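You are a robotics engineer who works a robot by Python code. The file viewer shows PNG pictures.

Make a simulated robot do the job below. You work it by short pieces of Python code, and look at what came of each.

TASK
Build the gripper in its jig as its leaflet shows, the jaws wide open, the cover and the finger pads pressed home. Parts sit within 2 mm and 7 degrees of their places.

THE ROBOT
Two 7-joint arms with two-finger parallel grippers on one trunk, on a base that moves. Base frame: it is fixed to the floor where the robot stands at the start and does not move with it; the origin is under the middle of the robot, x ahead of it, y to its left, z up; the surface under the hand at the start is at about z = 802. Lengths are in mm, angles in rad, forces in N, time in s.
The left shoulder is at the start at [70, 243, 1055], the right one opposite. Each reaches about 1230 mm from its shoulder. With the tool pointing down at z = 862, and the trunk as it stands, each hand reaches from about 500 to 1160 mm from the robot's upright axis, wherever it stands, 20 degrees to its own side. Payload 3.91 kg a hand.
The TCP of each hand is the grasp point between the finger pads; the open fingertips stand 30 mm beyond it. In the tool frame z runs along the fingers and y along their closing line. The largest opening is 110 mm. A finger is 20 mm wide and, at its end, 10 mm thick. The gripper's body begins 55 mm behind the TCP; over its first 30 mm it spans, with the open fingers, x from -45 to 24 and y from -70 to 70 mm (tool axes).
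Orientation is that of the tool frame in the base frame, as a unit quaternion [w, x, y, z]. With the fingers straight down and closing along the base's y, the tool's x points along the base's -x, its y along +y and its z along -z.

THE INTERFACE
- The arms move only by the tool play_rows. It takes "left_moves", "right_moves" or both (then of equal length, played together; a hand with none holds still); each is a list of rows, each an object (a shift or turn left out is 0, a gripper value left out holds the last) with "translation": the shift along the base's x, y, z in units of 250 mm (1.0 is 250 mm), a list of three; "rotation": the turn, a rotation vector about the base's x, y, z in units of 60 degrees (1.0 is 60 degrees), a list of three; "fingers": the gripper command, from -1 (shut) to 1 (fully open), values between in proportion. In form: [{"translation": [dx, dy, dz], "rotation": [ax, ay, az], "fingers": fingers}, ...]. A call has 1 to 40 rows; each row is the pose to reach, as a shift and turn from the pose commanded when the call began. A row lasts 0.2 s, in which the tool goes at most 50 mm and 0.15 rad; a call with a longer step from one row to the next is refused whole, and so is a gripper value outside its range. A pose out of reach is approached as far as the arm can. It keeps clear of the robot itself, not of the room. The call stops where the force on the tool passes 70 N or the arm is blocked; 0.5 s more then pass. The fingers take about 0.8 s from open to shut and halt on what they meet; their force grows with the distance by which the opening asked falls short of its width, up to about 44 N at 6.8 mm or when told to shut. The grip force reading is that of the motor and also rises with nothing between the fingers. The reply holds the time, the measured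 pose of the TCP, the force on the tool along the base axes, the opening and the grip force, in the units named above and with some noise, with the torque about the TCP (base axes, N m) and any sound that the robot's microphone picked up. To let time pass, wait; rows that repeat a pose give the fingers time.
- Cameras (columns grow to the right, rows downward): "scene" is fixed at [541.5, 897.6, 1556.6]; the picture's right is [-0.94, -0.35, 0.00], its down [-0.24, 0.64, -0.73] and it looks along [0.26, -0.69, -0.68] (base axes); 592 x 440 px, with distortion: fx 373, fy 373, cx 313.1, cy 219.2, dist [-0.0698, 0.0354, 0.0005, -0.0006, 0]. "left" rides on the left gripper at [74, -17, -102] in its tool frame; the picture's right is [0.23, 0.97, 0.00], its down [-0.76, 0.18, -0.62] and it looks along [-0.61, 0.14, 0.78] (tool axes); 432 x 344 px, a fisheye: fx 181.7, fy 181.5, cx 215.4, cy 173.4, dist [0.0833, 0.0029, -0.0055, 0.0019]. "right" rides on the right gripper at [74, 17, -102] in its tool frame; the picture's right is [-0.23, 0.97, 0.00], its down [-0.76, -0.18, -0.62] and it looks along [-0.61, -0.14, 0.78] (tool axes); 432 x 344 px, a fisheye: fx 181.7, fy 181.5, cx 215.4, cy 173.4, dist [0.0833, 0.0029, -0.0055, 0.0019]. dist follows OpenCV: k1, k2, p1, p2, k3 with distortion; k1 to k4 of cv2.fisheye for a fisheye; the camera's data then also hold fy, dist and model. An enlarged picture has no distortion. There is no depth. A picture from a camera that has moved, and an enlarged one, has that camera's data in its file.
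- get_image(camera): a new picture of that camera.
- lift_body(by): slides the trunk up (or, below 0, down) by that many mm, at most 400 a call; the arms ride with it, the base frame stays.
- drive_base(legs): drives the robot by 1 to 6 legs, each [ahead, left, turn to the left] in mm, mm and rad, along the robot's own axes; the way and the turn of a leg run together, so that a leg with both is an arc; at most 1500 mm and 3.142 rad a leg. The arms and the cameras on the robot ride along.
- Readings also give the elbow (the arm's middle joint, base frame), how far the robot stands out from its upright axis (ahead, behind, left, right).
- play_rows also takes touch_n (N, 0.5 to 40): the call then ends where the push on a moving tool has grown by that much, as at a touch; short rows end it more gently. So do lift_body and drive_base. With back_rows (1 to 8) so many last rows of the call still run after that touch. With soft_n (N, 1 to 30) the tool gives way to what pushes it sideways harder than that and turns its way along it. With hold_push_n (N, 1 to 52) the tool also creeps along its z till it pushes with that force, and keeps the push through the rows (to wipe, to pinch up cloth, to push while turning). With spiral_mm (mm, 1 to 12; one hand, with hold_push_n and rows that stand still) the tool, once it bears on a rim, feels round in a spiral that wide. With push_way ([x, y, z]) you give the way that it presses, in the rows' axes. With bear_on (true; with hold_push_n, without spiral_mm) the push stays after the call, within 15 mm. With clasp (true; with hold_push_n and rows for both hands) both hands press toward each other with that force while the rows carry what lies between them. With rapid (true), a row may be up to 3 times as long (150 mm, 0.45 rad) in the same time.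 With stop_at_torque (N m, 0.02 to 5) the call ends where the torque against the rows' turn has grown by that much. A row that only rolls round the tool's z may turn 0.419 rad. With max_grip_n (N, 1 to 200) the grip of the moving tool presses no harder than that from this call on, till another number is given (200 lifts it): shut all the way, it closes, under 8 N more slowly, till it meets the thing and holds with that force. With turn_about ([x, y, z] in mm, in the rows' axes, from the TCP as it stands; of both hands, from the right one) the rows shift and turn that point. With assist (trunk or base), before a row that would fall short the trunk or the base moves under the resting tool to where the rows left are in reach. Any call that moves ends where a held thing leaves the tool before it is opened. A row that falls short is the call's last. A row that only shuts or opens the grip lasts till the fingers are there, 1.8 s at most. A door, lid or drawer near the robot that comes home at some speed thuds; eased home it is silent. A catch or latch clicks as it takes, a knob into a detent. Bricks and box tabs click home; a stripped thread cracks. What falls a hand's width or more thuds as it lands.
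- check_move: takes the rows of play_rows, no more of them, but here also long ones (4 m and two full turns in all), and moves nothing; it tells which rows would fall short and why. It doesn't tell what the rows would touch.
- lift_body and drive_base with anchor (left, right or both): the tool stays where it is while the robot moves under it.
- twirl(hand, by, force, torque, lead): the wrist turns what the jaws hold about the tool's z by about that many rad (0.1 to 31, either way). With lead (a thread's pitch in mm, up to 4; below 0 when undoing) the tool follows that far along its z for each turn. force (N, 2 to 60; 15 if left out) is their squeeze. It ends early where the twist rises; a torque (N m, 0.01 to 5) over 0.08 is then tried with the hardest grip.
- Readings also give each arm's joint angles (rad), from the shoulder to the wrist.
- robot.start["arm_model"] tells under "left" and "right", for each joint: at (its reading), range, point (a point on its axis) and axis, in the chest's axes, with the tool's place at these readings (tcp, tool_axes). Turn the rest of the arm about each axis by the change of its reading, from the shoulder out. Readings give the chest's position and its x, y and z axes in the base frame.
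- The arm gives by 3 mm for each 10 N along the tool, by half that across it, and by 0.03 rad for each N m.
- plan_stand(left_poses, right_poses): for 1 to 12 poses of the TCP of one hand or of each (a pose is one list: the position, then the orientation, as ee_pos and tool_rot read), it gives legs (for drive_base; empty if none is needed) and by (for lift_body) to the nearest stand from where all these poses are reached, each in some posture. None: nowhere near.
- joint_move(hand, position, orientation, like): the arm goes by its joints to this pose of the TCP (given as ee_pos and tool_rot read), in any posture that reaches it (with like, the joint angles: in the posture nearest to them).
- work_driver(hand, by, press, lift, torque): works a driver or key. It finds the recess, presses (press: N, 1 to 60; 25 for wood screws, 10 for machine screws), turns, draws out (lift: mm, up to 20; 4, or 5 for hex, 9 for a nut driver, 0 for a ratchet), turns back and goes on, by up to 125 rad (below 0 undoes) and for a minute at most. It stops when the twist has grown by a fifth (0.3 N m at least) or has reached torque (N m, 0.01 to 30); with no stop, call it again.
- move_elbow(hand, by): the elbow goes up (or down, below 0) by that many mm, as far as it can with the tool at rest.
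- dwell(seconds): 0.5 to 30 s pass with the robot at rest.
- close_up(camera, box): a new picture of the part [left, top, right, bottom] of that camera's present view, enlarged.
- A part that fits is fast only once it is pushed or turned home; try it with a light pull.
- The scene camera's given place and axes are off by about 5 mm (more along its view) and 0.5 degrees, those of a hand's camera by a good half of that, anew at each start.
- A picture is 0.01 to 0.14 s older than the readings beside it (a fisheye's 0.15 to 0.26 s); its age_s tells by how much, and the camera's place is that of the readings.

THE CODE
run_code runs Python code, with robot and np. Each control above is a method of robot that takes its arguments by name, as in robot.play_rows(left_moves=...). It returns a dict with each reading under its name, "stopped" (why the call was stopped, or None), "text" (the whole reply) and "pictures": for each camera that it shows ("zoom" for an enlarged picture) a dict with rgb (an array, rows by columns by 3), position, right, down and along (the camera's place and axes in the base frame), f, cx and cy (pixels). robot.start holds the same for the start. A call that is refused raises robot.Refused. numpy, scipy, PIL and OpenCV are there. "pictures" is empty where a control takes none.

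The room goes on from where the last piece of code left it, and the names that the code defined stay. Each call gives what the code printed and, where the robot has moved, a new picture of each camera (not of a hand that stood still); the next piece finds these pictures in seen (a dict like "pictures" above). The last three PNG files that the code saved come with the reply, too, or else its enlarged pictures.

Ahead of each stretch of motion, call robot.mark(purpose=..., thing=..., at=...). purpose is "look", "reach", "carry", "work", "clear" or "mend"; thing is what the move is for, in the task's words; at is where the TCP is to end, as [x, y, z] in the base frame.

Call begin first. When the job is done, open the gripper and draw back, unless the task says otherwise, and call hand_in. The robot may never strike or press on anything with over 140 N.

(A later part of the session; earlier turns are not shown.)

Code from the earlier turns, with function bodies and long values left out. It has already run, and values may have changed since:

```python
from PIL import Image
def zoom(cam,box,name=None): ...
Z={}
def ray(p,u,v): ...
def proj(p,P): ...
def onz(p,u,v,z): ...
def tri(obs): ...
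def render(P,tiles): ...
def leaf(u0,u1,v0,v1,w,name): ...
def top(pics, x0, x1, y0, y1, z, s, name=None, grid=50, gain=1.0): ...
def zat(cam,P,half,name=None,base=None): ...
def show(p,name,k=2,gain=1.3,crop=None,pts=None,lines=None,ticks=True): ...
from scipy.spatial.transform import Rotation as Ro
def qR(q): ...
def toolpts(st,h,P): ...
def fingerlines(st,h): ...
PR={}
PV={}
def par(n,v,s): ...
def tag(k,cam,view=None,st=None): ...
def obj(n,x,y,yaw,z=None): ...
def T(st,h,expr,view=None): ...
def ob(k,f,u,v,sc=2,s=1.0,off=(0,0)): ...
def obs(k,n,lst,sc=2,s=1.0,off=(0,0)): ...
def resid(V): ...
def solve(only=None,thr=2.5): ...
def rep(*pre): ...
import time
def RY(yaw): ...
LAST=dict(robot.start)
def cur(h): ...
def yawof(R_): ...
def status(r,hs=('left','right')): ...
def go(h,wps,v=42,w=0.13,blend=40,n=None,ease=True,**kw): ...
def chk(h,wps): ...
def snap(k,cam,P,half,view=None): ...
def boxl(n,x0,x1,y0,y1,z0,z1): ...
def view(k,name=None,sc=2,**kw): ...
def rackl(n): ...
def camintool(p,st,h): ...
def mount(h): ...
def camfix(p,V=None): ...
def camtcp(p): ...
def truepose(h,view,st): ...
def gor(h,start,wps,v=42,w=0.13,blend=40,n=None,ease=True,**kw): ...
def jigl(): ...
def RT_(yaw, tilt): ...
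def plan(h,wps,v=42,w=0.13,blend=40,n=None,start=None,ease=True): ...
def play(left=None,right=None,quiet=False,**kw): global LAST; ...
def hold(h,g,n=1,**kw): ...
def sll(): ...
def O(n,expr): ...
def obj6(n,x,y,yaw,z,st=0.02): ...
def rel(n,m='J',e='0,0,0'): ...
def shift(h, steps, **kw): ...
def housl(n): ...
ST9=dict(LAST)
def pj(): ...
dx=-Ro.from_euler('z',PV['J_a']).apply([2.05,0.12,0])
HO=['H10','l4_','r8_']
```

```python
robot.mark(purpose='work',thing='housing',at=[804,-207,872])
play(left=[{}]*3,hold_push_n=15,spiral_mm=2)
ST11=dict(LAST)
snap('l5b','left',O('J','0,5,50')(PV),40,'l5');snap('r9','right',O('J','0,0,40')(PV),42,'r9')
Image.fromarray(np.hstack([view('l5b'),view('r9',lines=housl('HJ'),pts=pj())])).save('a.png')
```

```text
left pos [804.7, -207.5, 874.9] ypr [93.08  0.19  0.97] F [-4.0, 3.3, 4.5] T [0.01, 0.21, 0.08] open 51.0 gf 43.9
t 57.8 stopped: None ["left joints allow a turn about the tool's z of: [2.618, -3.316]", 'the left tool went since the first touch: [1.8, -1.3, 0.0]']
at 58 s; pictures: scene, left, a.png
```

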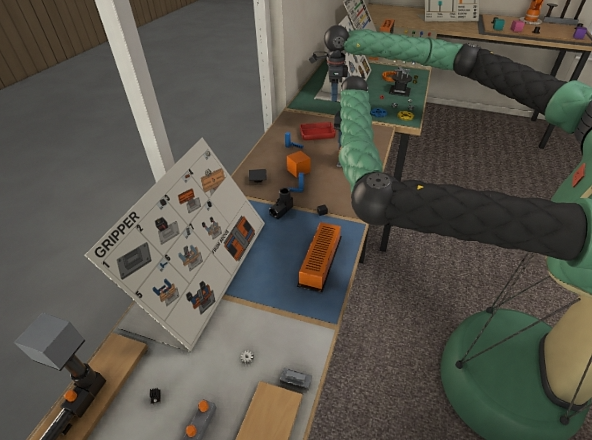

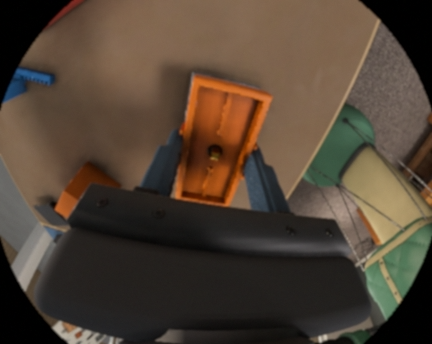

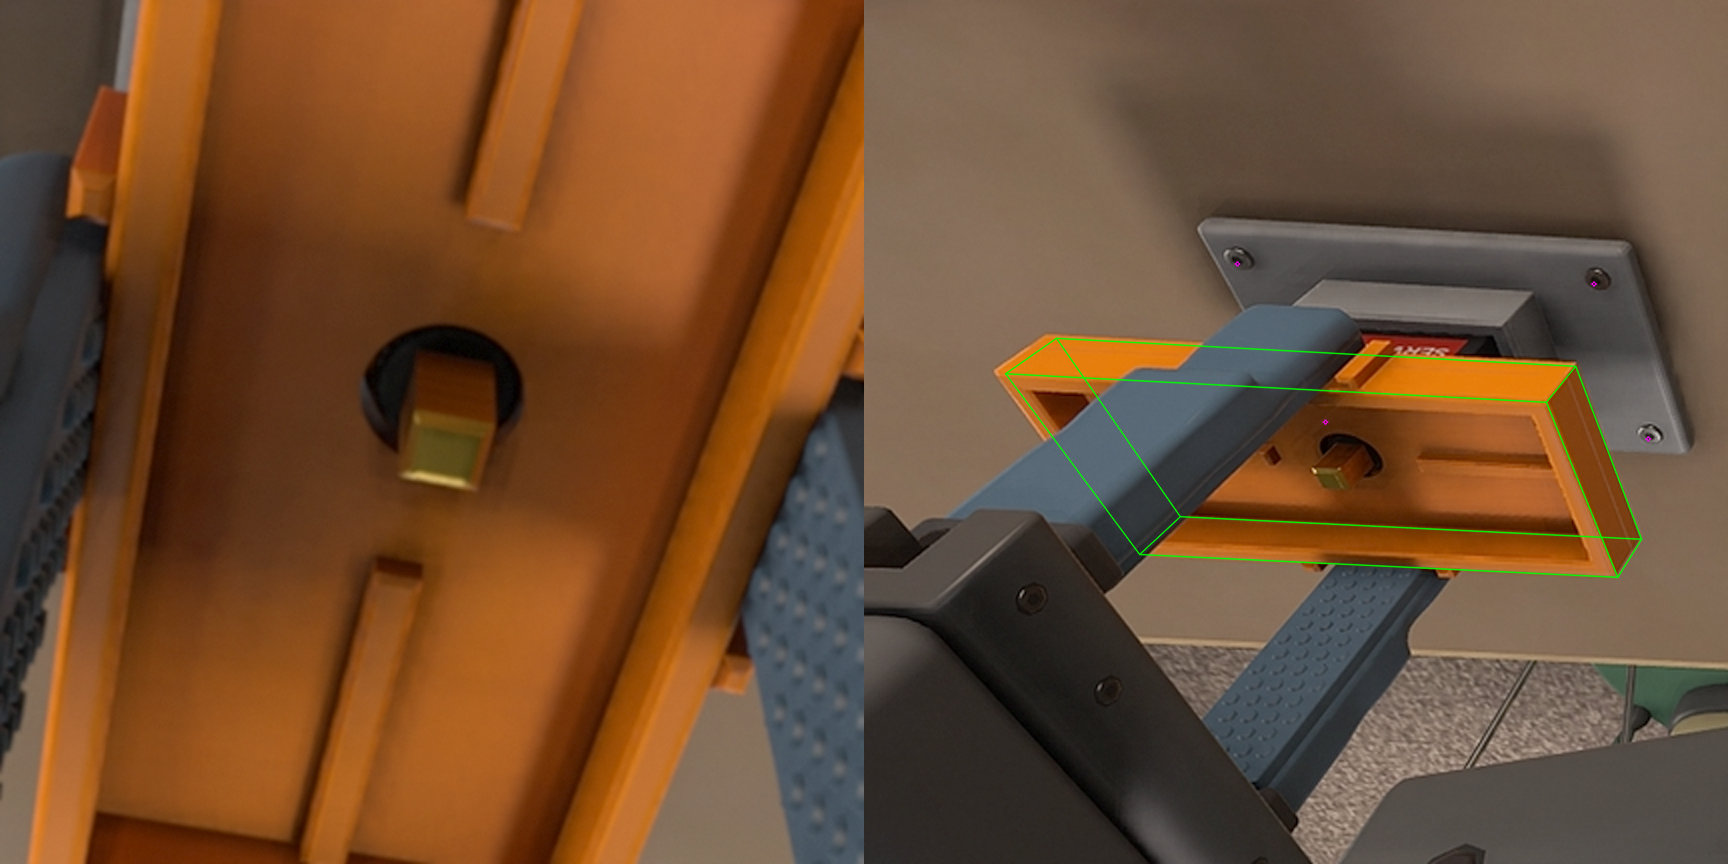

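```python
obj('G',803,590,10)
for n,v in dict(gr=14,gh=8,gq=3.7).items(): par(n,v,3)
def tooth(d,z='gh'): return f'gr*{np.cos(np.radians(d)):.5f},gr*{np.sin(np.radians(d)):.5f},{z}'
obs('ps0','G',[(tooth(d),u,v) for d,(u,v) in zip(range(0,360,30),[(431,438),(430,522),(478,591),(560,622),(649,612),(729,556),(769,476),(769,392),(722,326),(646,296),(555,306),(478,354)])],s=1.5)
obs('ps0','G',[('gq,-gq,gh',569,410),('gq,gq,gh',547,492),('-gq,gq,gh',633,504),('-gq,-gq,gh',654,418),(tooth(90,0),566,675),(tooth(120,0),659,664),(tooth(150,0),735,612),(tooth(60,0),489,643)],s=1.5)
obs('l2p','G',[('gq,-gq,gh',472,493),('gq,gq,gh',405,545),('-gq,gq,gh',507,609),('-gq,-gq,gh',569,559),(tooth(-30),376,374),(tooth(0),284,413),(tooth(30),249,488),(tooth(60),280,578),(tooth(-60),497,383),(tooth(-90),621,436),(tooth(-120),703,520),(tooth(-30,0),437,287),(tooth(-60,0),556,294),(tooth(-90,0),673,348),(tooth(-120,0),751,431)],s=2.5)
obj('C',685,597,2)
for n,v in dict(cx=30,cy=13,ch=10,cgx=20,cgy=6,cgh=20).items(): par(n,v,5)
obs('cs0','C',[('cx,-cy,ch',351,252),('-cx,-cy,ch',953,424),('-cx,cy,ch',876,686),('cx,cy,ch',258,507),('-cx,cy,0',874,744),('cx,cy,0',260,562),('cgx,-cgy,cgh',421,291),('-cgx,-cgy,cgh',829,408),('-cgx,cgy,cgh',794,528),('cgx,cgy,cgh',378,412),('cgx,cgy,ch',382,465),('-cgx,cgy,ch',792,582)],s=1.5)
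t0=time.time();solve();print(time.time()-t0);rep('scene','left','zt','G','g','C','c','h')
```

```text
rms 0.59 n 312
  out r3 J:jsx,-jsy,jsz [-0.37  2.51]
  out r5 J:-jix,jiy,jiz [-3.92 -0.22]
  out hs0 H:-hix,-hiy,hiz [ 4.12 -1.43]
11.881864786148071
scene_p0=0.83(1.14)  scene_r0=-0.06(0.05)  scene_p1=-0.55(1.04)  scene_r1=0.49(0.05)  scene_p2=0.28(1.64)  scene_r2=-0.23(0.05)
left_p0=-0.09(0.39)  left_r0=0.11(0.13)  left_p1=-0.18(0.48)  left_r1=-0.09(0.12)  left_p2=-0.39(0.61)  left_r2=0.43(0.09)
zt=802.62(0.52)
G_x=796.64(0.68)  G_y=590.28(0.86)  G_a=13.15(0.23)
gr=13.63(0.06)  gh=8.66(0.19)  gq=3.42(0.07)
C_x=681.13(0.70)  C_y=597.75(0.90)  C_a=4.37(0.18)
cx=29.90(0.13)  cy=12.70(0.14)  ch=12.04(0.61)  cgx=19.92(0.12)  cgy=5.81(0.12)  cgh=23.60(0.63)
hx=54.62(0.14)  hy=25.84(0.09)  hh=23.33(0.33)  hb=10.28(0.36)  hf=13.94(0.33)  hix=50.09(0.15)  hiy=21.06(0.10)  hiz=23.21(0.30)
at 58 s; pictures: none, as the robot has not moved
```

```python
robot.mark(purpose='clear',thing='housing',at=[804,-207,935])
hold('left',66,1,quiet=True)
p0=cur('left')[0];Ga=np.degrees(PV['G_a'])
robot.mark(purpose='reach',thing='pinion',at=[797,590,836])
go('left',[(p0+[0,0,62],None,None),([800,-80,940],85,None),([796.6,575,935],Ga+15,42),([796.6,590.3,858],Ga+15,None)],v=44,blend=35)
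ST12=dict(LAST)
snap('l6','left',O('G','0,0,8')(PV),30,'l6');snap('r10','right',O('J','0,0,40')(PV),42,'r10');snap('s10','scene',O('J','0,0,45')(PV),20)
def gpts(n,z='gh'): return [O(n,tooth(d,z))(PV) for d in range(0,360,30)]
view('l6','a.png',pts=gpts('G'));view('r10','b.png',lines=housl('HJ'),pts=pj());view('s10','c.png',lines=housl('HJ'),pts=pj());
```

```text
left pos [798.5, 588.7, 854.7] ypr [27.66  0.2  -0.64] F [0.8, 0.4, -0.5] T [-0.06, -0.05, 0.01] open 42.3 gf 0.1
t 64.9 stopped: None ["left joints allow a turn about the tool's z of: [0.698, -5.236]"]
at 65 s; pictures: scene, left, a.png, b.png, c.png
```

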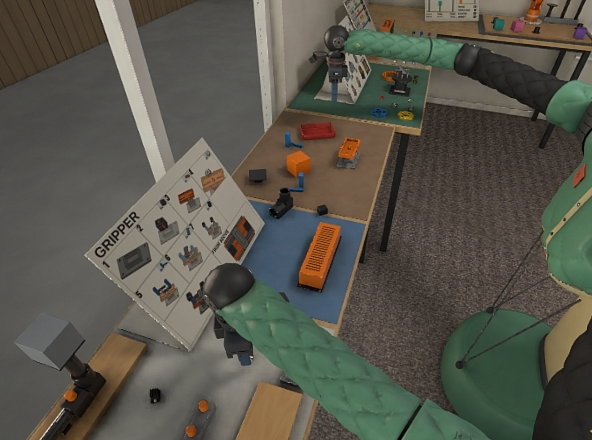

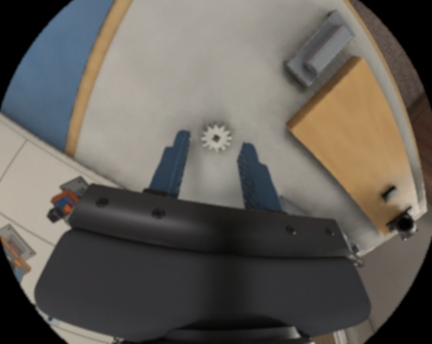

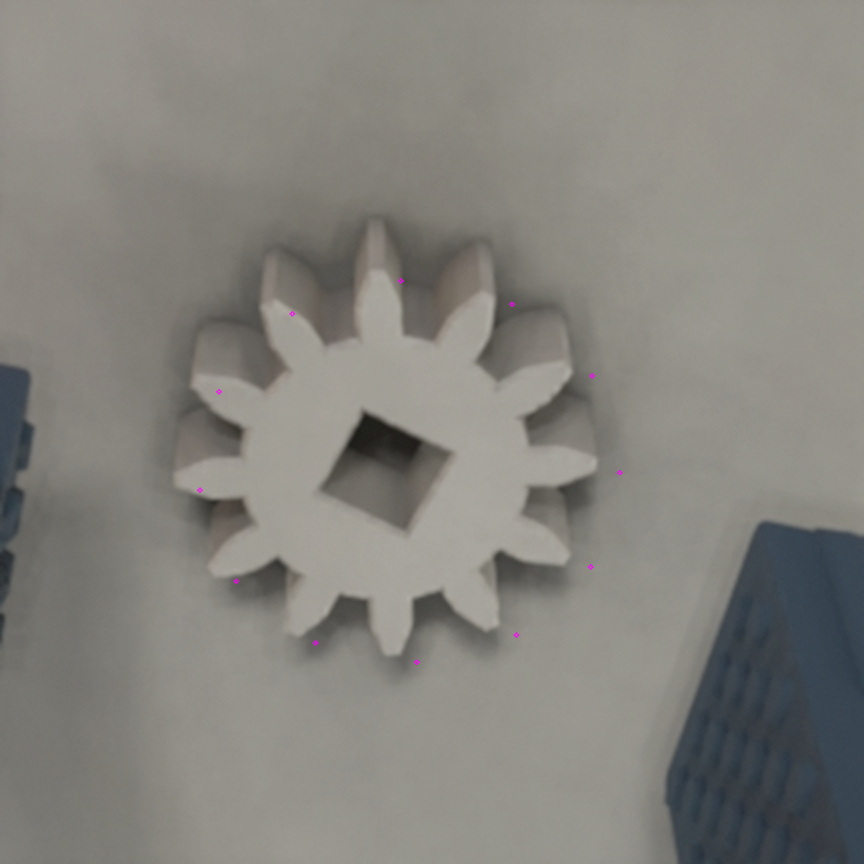

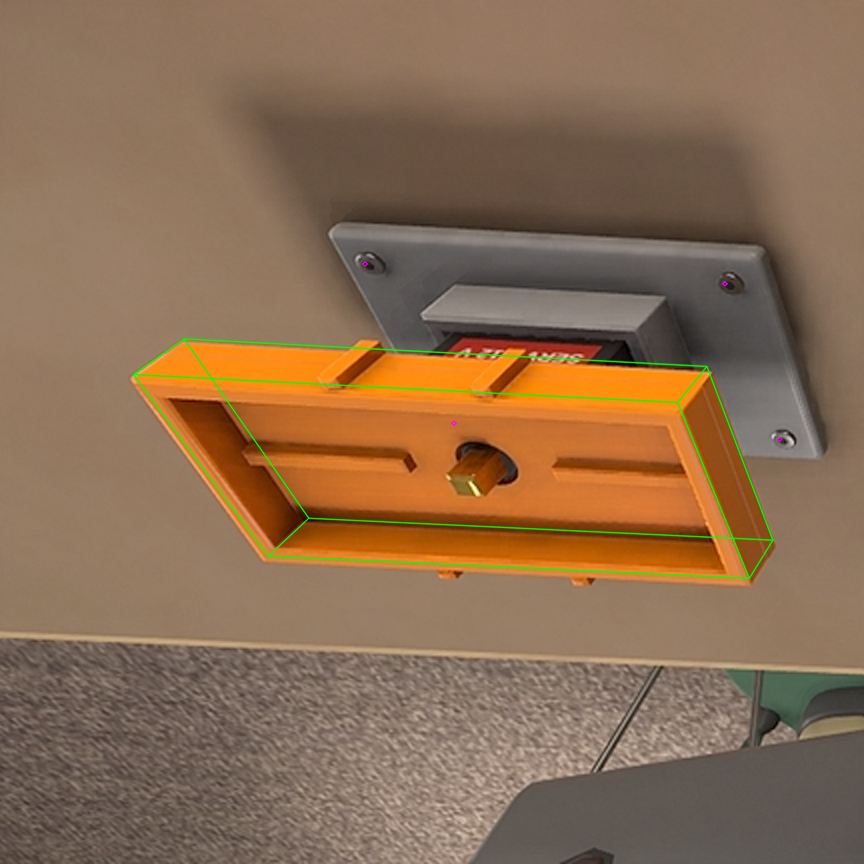

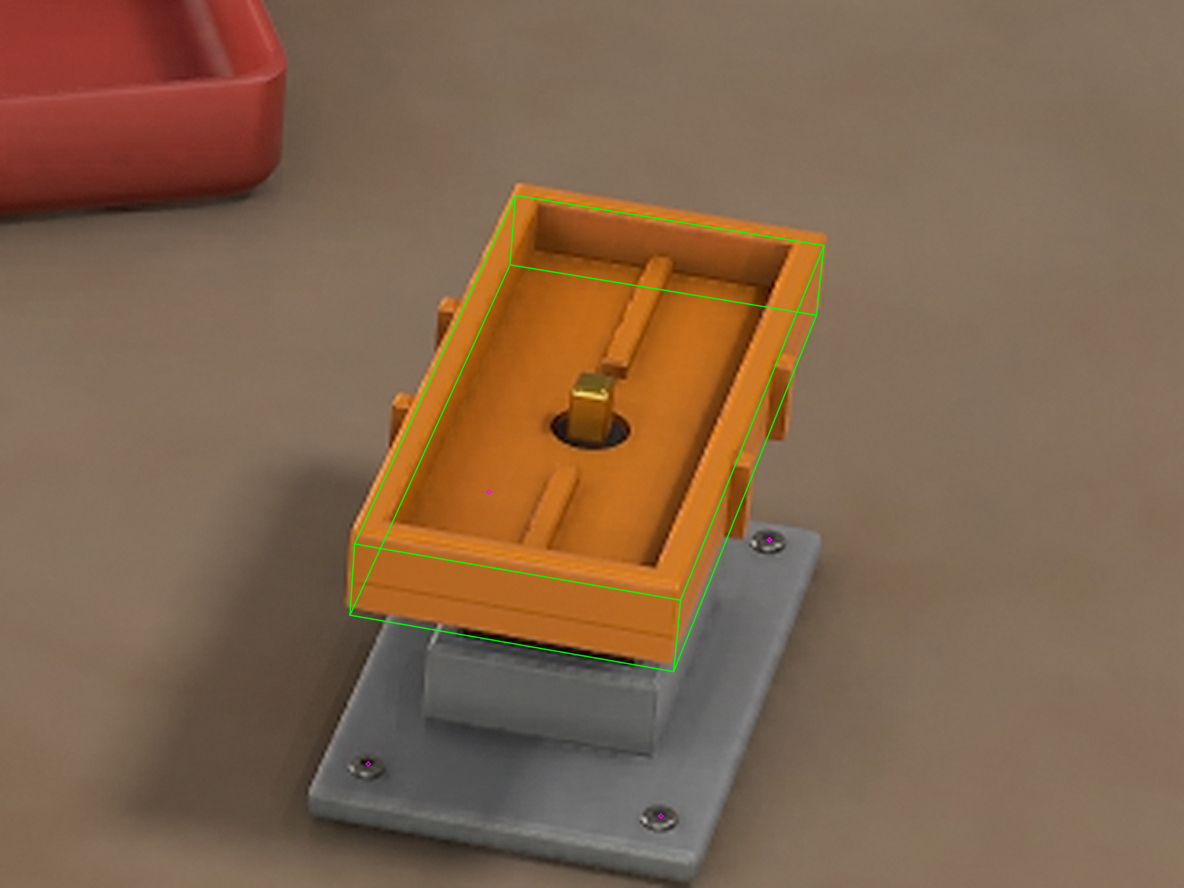

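```python
def auto(k,n,exprs,clicks,sc=2,s=1.5,off=(0,0)):
    p=camfix(Z[k]);pr=np.array([(proj(p,O(n,e)(PV))+.5)*sc-.5+np.array(off) for e in exprs]);cl=np.array(clicks,float)
    sh=np.zeros(2)
    for it in range(3):
        idx=np.linalg.norm(cl[:,None]-(pr+sh)[None],axis=2).argmin(1);sh=np.median(cl-pr[idx],axis=0)
    assert len(set(idx))==len(idx),idx
    for i,c_ in zip(idx,cl): ob(k,O(n,exprs[i]),c_[0],c_[1],sc,s,off)
    return sh
TE=[tooth(d) for d in range(0,360,30)];SQ=['gq,gq,gh','-gq,gq,gh','-gq,-gq,gh','gq,-gq,gh']
print(auto('l6','G',TE,[(376,270),(489,293),(570,368),(597,464),(568,558),(493,627),(392,654),(291,633),(211,571),(174,479),(193,379),(267,302)]),auto('l6','G',SQ,[(363,410),(456,453),(409,535),(317,491)]))
par('HJ_tx',0,0.02);par('HJ_ty',0,0.02)
obs('r10','HJ',[('-hx,hy,hh',132,378),('hx,hy,hh',680,407),('hx,-hy,hh',751,585),('-hx,-hy,hh',266,562),('-hx,hy,hb',184,339),('hx,hy,hb',711,367),('hx,-hy,hb',776,547),('0,0,hf',487,463)])
obs('r10','J',[('jsx,jsy,jsz',370,263),('jsx,-jsy,jsz',731,282),('-jsx,-jsy,jsz',784,439)])
obs('s10','HJ',[('hx,hy,hh',517,184),('hx,-hy,hh',826,234),('-hx,-hy,hh',679,591),('-hx,hy,hh',352,535),('-hx,hy,hb',347,608),('-hx,-hy,hb',673,665),('0,0,hf',590,429)])
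obs('s10','J',[('jsx,jsy,jsz',366,766),('-jsx,jsy,jsz',659,817),('-jsx,-jsy,jsz',767,541)])
solve();rep('scene','left','zt','G','g','J','SJ','HJ','l6','sv','h');rel('HJ');rel('HJ','SJ')
snap('r10b','right',O('HJ','0,0,hf+3')(PV),12,'r10');view('r10b','a.png',gain=2);
snap('l6c','left',O('C','0,0,12')(PV),42,'l6')
def coverl(n): return boxl(n,'-cx','cx','-cy','cy',0,'ch')+boxl(n,'-cgx','cgx','-cgy','cgy','ch','cgh')
view('l6c','b.png',lines=coverl('C'));
```

```text
[-24.24  -9.61] [-22.44  -8.3 ]
rms 0.58 n 349
  out r5 J:-jix,jiy,jiz [-3.97 -0.29]
  out hs0 H:-hix,-hiy,hiz [ 4.19 -1.5 ]
scene_p0=0.90(1.06)  scene_r0=-0.08(0.05)  scene_p1=-1.14(0.99)  scene_r1=0.48(0.05)  scene_p2=0.27(1.40)  scene_r2=-0.22(0.05)
left_p0=-0.04(0.38)  left_r0=0.10(0.13)  left_p1=-0.20(0.48)  left_r1=-0.10(0.12)  left_p2=-0.36(0.58)  left_r2=0.41(0.09)
zt=802.63(0.51)
G_x=796.81(0.60)  G_y=589.99(0.72)  G_a=13.00(0.18)
gr=13.65(0.06)  gh=8.64(0.19)  gq=3.38(0.05)
J_x=804.66(0.35)  J_y=-206.77(0.35)  J_a=3.30(0.10)
SJ_x=804.15(0.42)  SJ_y=-206.43(0.44)  SJ_a=3.61(0.49)  SJ_z=808.60(0.56)
HJ_x=804.60(0.38)  HJ_y=-206.84(0.44)  HJ_a=-86.91(0.13)  HJ_z=836.63(0.61)  HJ_tx=-0.00(0.00)  HJ_ty=-0.00(0.00)
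l6_vp0=-0.28(0.67)  l6_vr0=0.00(0.09)  l6_vp1=1.33(0.73)  l6_vr1=-0.01(0.09)  l6_vp2=-0.12(0.76)  l6_vr2=0.02(0.08)
svx=13.76(0.06)  svy=19.76(0.06)  svh=36.50(0.15)
hx=54.66(0.11)  hy=25.91(0.07)  hh=23.21(0.31)  hb=9.92(0.34)  hf=13.97(0.32)  hix=50.13(0.13)  hiy=21.08(0.09)  hiz=23.15(0.30)
HJ in J [-0.07 -0.07 34.  ] dyaw -90.21 tilt [-0.27 -0.23]
HJ in SJ [ 0.42 -0.43 28.03] dyaw -90.52 tilt [-0.27 -0.23]
at 65 s; pictures: a.png, b.png
```

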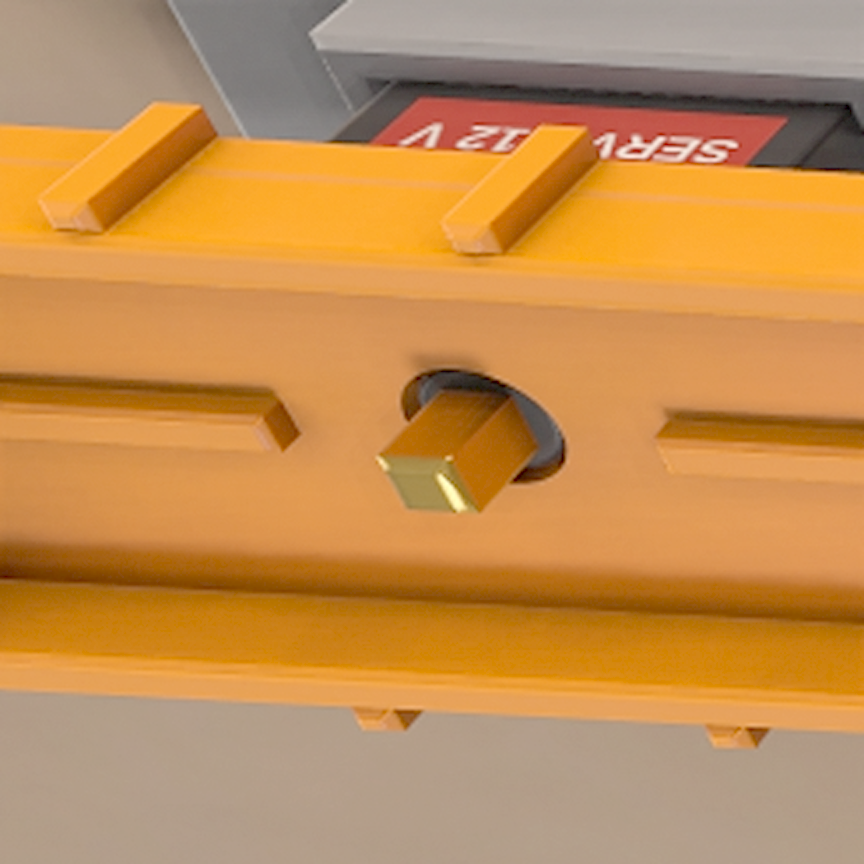

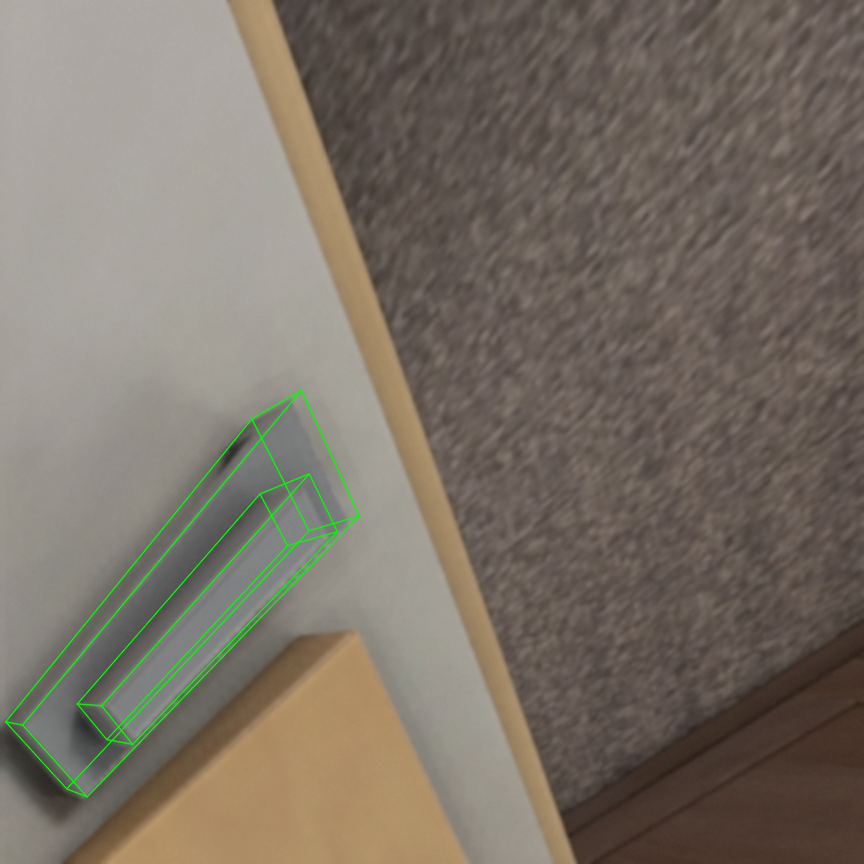

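```python
tp=truepose('left','l6',ST12);Ga=np.degrees(PV['G_a'])
gor('left',tp,[(O('G','0,0,33')(PV),Ga+15,34)],v=12)
hold('left',0,2)
ST13=dict(LAST)
snap('l7','left',O('G','0,0,8')(PV),34,'l7')
view('l7','a.png',pts=gpts('G'),lines=fingerlines(LAST,'left'));
```

```text
left pos [797.7, 589.4, 837.1] ypr [28.13  0.19 -0.17] F [-0.2, -0.4, 0.2] T [0.04, -0.02, -0.05] open 34.0 gf 0.1
t 66.0 stopped: None ["left joints allow a turn about the tool's z of: [0.698, -5.236]"]
left pos [798.5, 589.7, 837.9] ypr [28.13  0.   -0.  ] F [0.2, -0.9, 1.6] T [0.02, -0.02, 0.0] open 25.3 gf 44.2
t 67.0 stopped: None ["left joints allow a turn about the tool's z of: [0.698, -5.236]"]
at 67 s; pictures: scene, left, a.png
```

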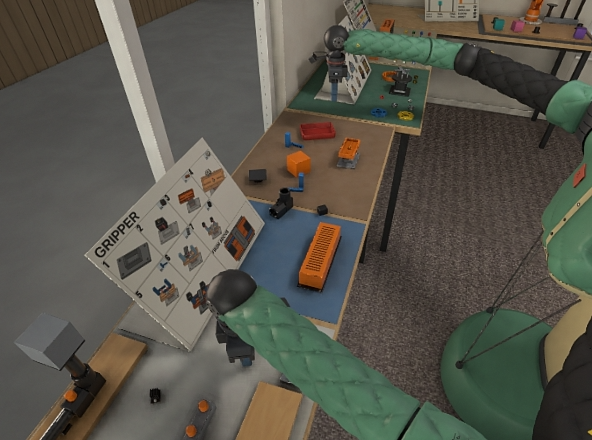

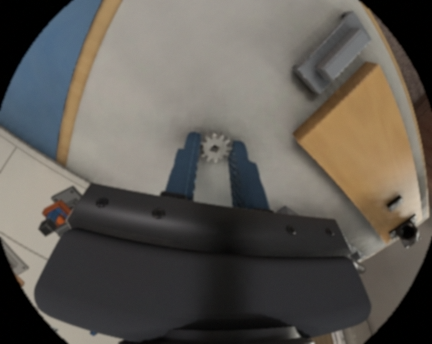

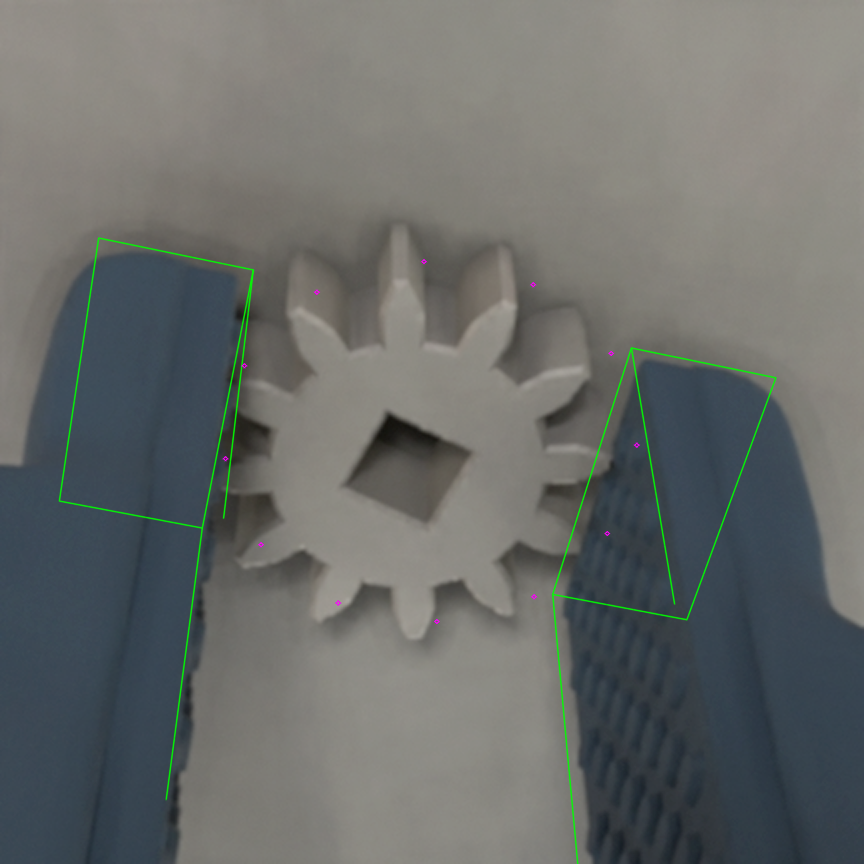

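```python
obj('G7',796.8,590,13)
PR['G7_x']=(PV['G_x'],0.7);PR['G7_y']=(PV['G_y'],0.7)
print(auto('l7','G7',TE,[(401,280),(510,302),(586,371),(511,613),(415,639),(317,621),(241,565),(295,311)]),auto('l7','G7',SQ,[(386,410),(473,453),(429,525),(342,485)]),auto('l7','G7',[tooth(d,0) for d in range(0,360,30)],[(400,226),(503,244),(299,251),(575,309)],s=2))
def qs(*pre): solve(lambda n:n.startswith(pre),thr=4.5)
qs('G7','l7_');rep('G7','l7')
tp=truepose('left','l7',ST13)
gv=tp[1].inv().apply(O('G7','0,0,0')(PV)-tp[0]);dy=yawof(tp[1])[0]-np.degrees(PV['G7_a']);print('pinion bottom in tool',gv,dy)
Ja=np.degrees(PV['J_a']);tgt=O('J','0,0,62')(PV)-RY(Ja+dy).apply(gv);print(tgt)
robot.mark(purpose='carry',thing='pinion',at=[float(tgt[0]),float(tgt[1]),float(tgt[2]-14)])
gor('left',tp,[([797,585,935],None,None),([tgt[0],tgt[1]+5,935],Ja+dy,None),(tgt,Ja+dy,None)],v=38,blend=35)
ST14=dict(LAST)
snap('l8','left',O('J','0,0,62')(PV),36,'l8');snap('l8w','left',O('J','0,0,55')(PV),88,'l8');snap('r11','right',O('J','0,0,50')(PV),38,'r11')
Image.fromarray(np.hstack([view('l8',lines=housl('HJ')),view('l8w',lines=housl('HJ'))])).save('a.png');view('r11','b.png',lines=housl('HJ'),pts=pj());
```

```text
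[-22.2   18.38] [-22.66  17.49] [-23.48  18.7 ]
rms 0.58 n 365
G7_x=797.25(0.62)  G7_y=589.93(0.62)  G7_a=13.07(0.29)
l7_vp0=-1.49(0.64)  l7_vr0=0.00(0.09)  l7_vp1=0.22(0.64)  l7_vr1=0.02(0.09)  l7_vp2=-0.18(0.56)  l7_vr2=0.00(0.09)
pinion bottom in tool [-0.22 -0.11 35.09] 15.055659444471454
[ 804.42 -206.73  899.72]
left pos [805.7, -207.1, 899.3] ypr [18.3  -0.04 -0.23] F [-0.4, -0.3, -0.5] T [-0.02, 0.01, 0.02] open 25.3 gf 44.1
t 73.4 stopped: None ["left joints allow a turn about the tool's z of: [1.396, -4.712]"]
at 73 s; pictures: scene, left, a.png, b.png
```

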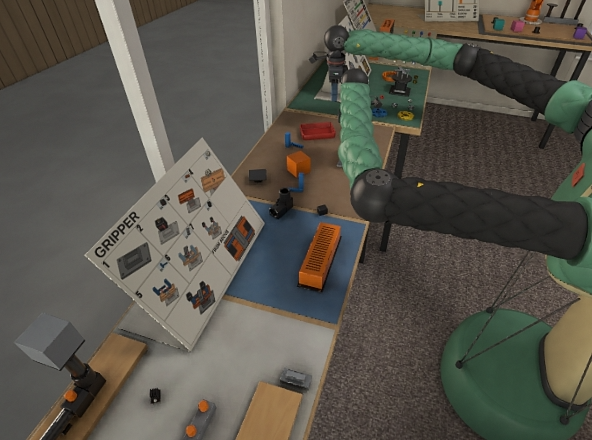

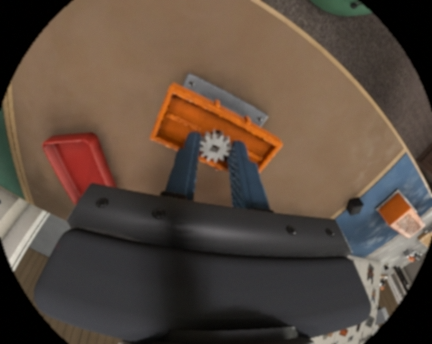

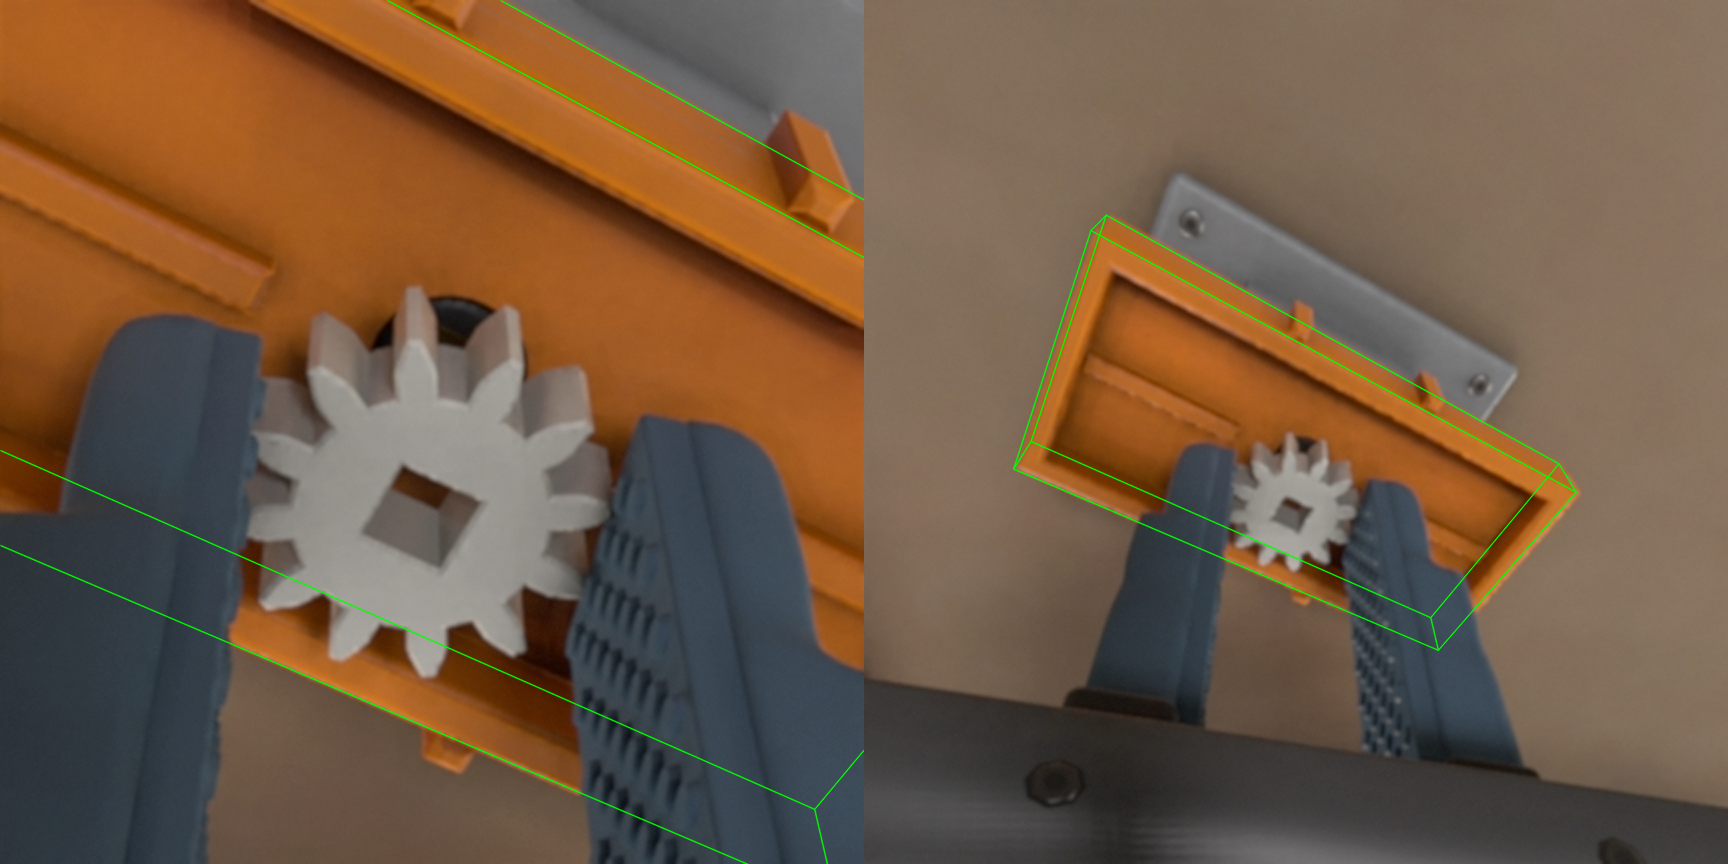

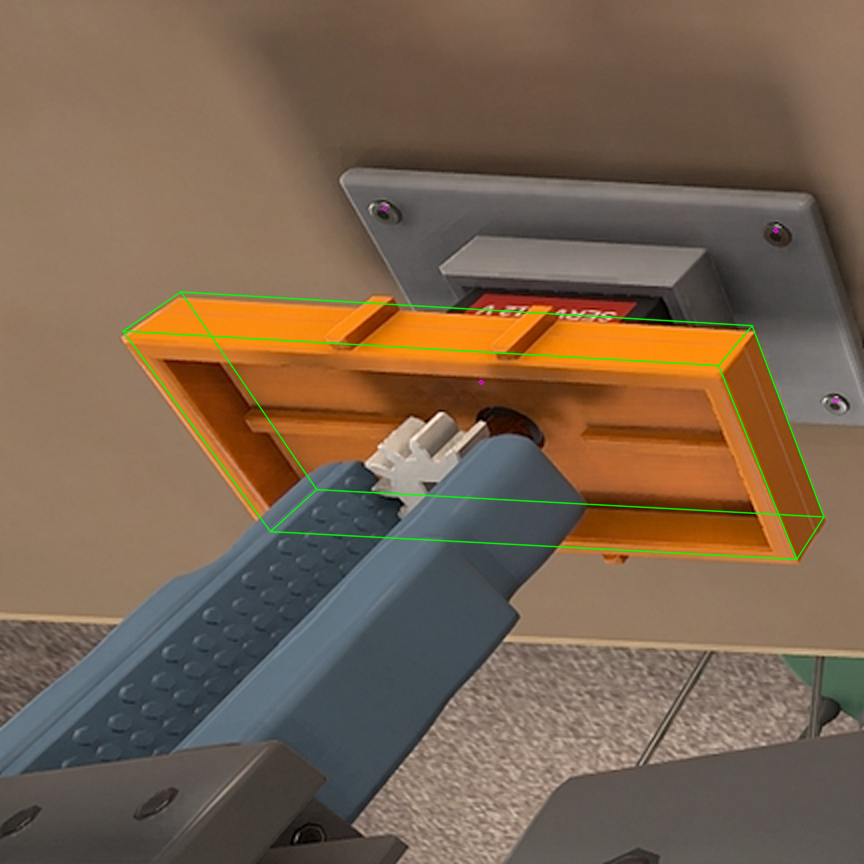

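```python
obj6('G8',PV['J_x'],PV['J_y'],3.3,864.6,0.01)
print(auto('l8','G8',TE,[(415,340),(518,361),(590,423),(601,514),(521,655),(428,676),(335,659),(264,606),(313,368),(254,436)]),auto('l8','G8',SQ,[(402,464),(486,504),(443,574),(360,534)]),auto('l8','G8',[tooth(d,0) for d in range(0,360,30)],[(414,287),(511,306),(319,313),(579,367)],s=2))
snap('l8a','left',O('HJ','40,-8,hh')(PV),36,'l8');snap('l8b','left',O('HJ','-40,-16,hh')(PV),36,'l8');snap('r11b','right',O('J','4,0,60')(PV),15,'r11')
Image.fromarray(np.hstack([view('l8a'),view('l8b')])).save('a.png');view('r11b','b.png',pts=gpts('G8')+gpts('G8',0));
```

```text
[-16.07   7.27] [-15.08   9.59] [-17.21   8.05]
at 73 s; pictures: a.png, b.png
```

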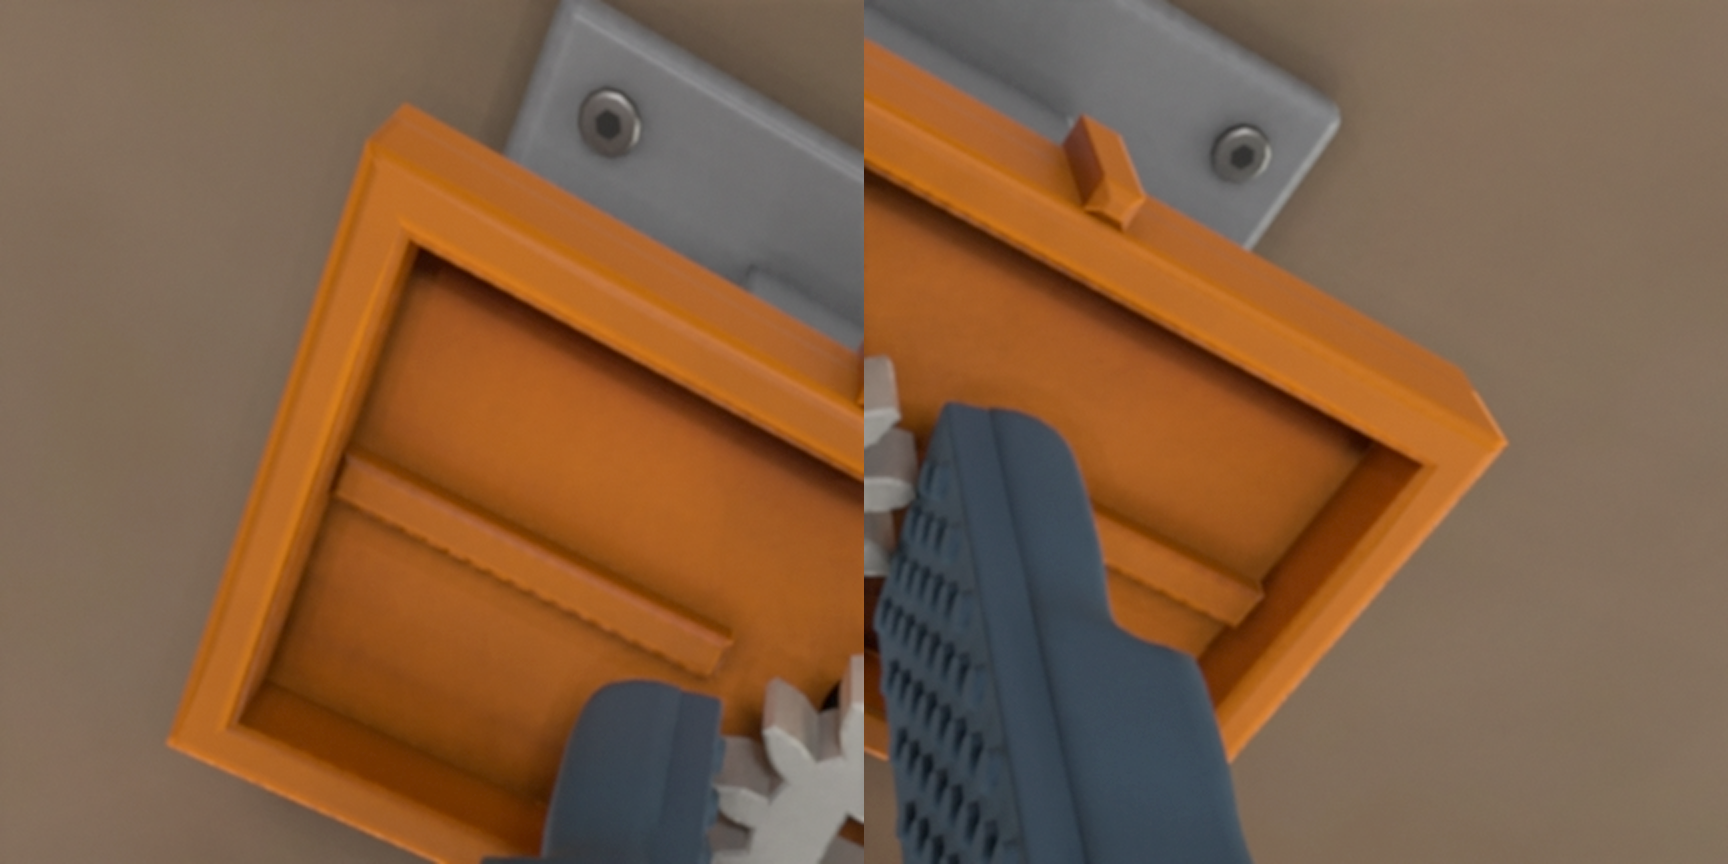

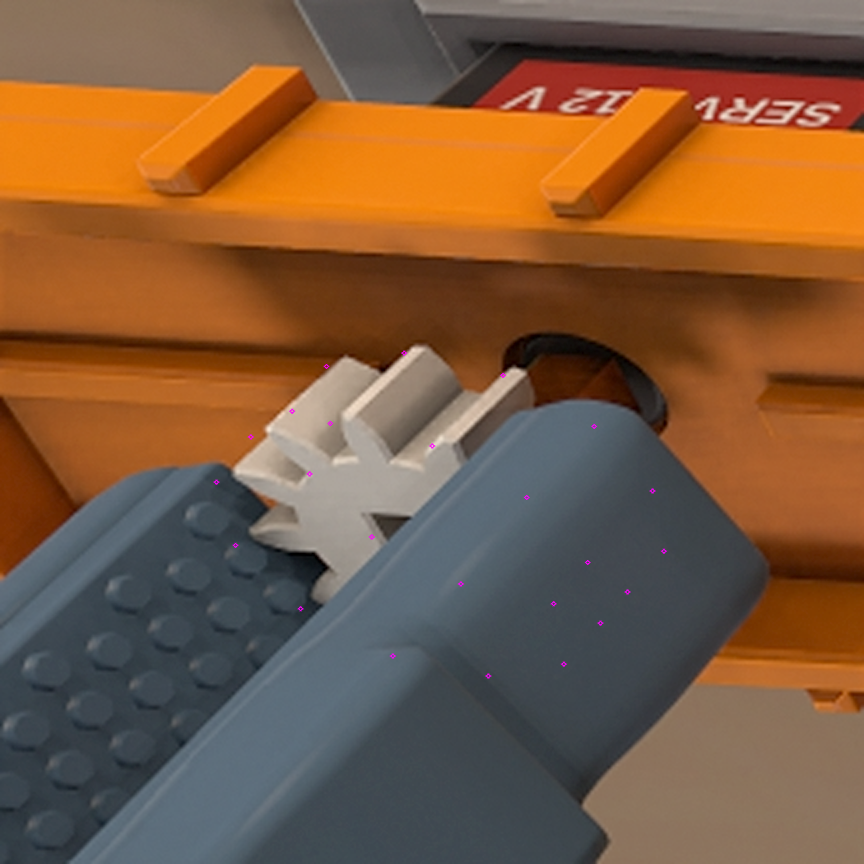

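```python
obs('l8a','HJ',[('hx,-hy,hh',367,145),('hx,-hy,hb',404,102),('hx,hy,hh',166,742),('hix,-hiy,hiz',414,244),('hix,hiy,hiz',239,724),('rx,0,rz',720,658)],s=1.5)
obs('l8a','J',[('-jsx,-jsy,jsz',609,124)]);obs('l8b','J',[('-jsx,jsy,jsz',1241,158)],off=(864,0))
obs('l8b','HJ',[('-hx,-hy,hh',1508,442),('-hx,-hy,hb',1460,367),('-hix,-hiy,hiz',1422,466)],s=1.5,off=(864,0))
obs('r11','HJ',[('-hx,hy,hh',121,338),('hx,hy,hh',721,371),('hx,-hy,hh',798,563),('-hx,hy,hb',181,297),('hx,hy,hb',754,329),('hx,-hy,hb',825,521)])
obs('r11','J',[('jsx,jsy,jsz',384,212),('jsx,-jsy,jsz',777,234),('-jsx,-jsy,jsz',835,404)])
print(auto('r11b','G8',TE,[(347,415),(268,428),(235,471),(251,534),(450,442)],s=2),auto('r11b','G8',[tooth(d,0) for d in range(0,360,30)],[(421,347),(346,357),(518,368)],s=2))
obs('r10b','HJ',[('0,0,hf',485,427)],s=2)
obs('r10b','SJ',[('shw,shw,shz',377,458),('shw,-shw,shz',455,457),('-shw,-shw,shz',481,512)],s=2.5)
obs('s10','SJ',[('shw,shw,shz',572,395),('-shw,shw,shz',609,401)],s=1.5)
solve(thr=3);rep('left','J','SJ','HJ','G8','l8','r11','g','sh');rel('G8');rel('G8','SJ');rel('G8','HJ');rel('SJ')
```

```text
[17.66 -8.42] [17.25 -6.84]
rms 0.6 n 417
  out r5 J:-jix,jiy,jiz [-4.12 -0.35]
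  out hs0 H:-hix,-hiy,hiz [ 4.15 -1.67]
  out l8 G8:gr*-0.50000,gr*0.86603,gh [ 4.25 -0.73]
left_p0=-0.08(0.34)  left_r0=0.23(0.11)  left_p1=0.10(0.44)  left_r1=-0.08(0.11)  left_p2=-0.43(0.55)  left_r2=0.39(0.08)
J_x=804.57(0.31)  J_y=-206.64(0.32)  J_a=3.26(0.09)
SJ_x=804.26(0.33)  SJ_y=-206.55(0.35)  SJ_a=3.56(0.49)  SJ_z=808.76(0.48)
HJ_x=804.39(0.32)  HJ_y=-206.74(0.33)  HJ_a=-86.96(0.09)  HJ_z=836.58(0.55)  HJ_tx=-0.00(0.00)  HJ_ty=-0.00(0.00)
G8_x=806.21(0.34)  G8_y=-208.04(0.35)  G8_a=3.02(0.28)  G8_z=863.78(0.52)  G8_tx=-0.01(0.01)  G8_ty=-0.01(0.01)
l8_vp0=0.04(0.42)  l8_vr0=-0.03(0.08)  l8_vp1=-0.77(0.38)  l8_vr1=0.03(0.08)  l8_vp2=-0.05(0.46)  l8_vr2=0.03(0.07)
r11_vp0=0.27(0.65)  r11_vr0=-0.03(0.08)  r11_vp1=0.54(0.56)  r11_vr1=-0.00(0.08)  r11_vp2=-0.75(0.66)  r11_vr2=-0.00(0.08)
gr=13.66(0.05)  gh=8.66(0.13)  gq=3.33(0.04)
shw=3.09(0.06)  shz=49.77(0.24)
G8 in J [ 1.56 -1.49 61.17] dyaw -0.24 tilt [-0.31 -0.46]
G8 in SJ [ 1.86 -1.6  55.01] dyaw -0.54 tilt [-0.31 -0.46]
G8 in HJ [ 1.39  1.75 27.2 ] dyaw 89.98 tilt [-0.31 -0.46]
SJ in J [-0.31  0.1   6.16] dyaw 0.31 tilt [0. 0.]
at 73 s; pictures: none, as the robot has not moved
```

```python
dx=-Ro.from_euler('z',PV['J_a']).apply([1.85,-1.55,0])
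shift('left',[(dx*f+[0,0,-z],[0,0,0.3]) for f,z in ((0.7,0.3),(1,1),(1,2),(1,3.2),(1,4.5),(1,6),(1,8),(1,10),(1,12),(1,13.5),(1,15),(1,16.5))],touch_n=6)
ST15=dict(LAST)
snap('l9','left',O('J','0,0,55')(PV),40,'l9');snap('r12','right',O('J','0,0,52')(PV),18,'r12')
Image.fromarray(np.hstack([view('l9'),view('r12')])).save('a.png')
```

```text
left pos [802.4, -205.5, 894.5] ypr [18.75  0.26  0.19] F [0.8, -1.3, -0.3] T [-0.04, -0.01, -0.03] open 25.3 gf 43.8
t 75.6 stopped: stopped in row 8 (left hand): the force on the tool changed by as much as was asked; the commanded pose now lies on the row's line, as far along as the tool got ["left joints allow a turn about the tool's z of: [1.396, -4.538]", "stopped in row 8 (left hand): the force on the tool changed by as much as was asked; the commanded pose now lies on the row's line, as far along as the tool got"]
at 76 s; pictures: scene, left, a.png
```

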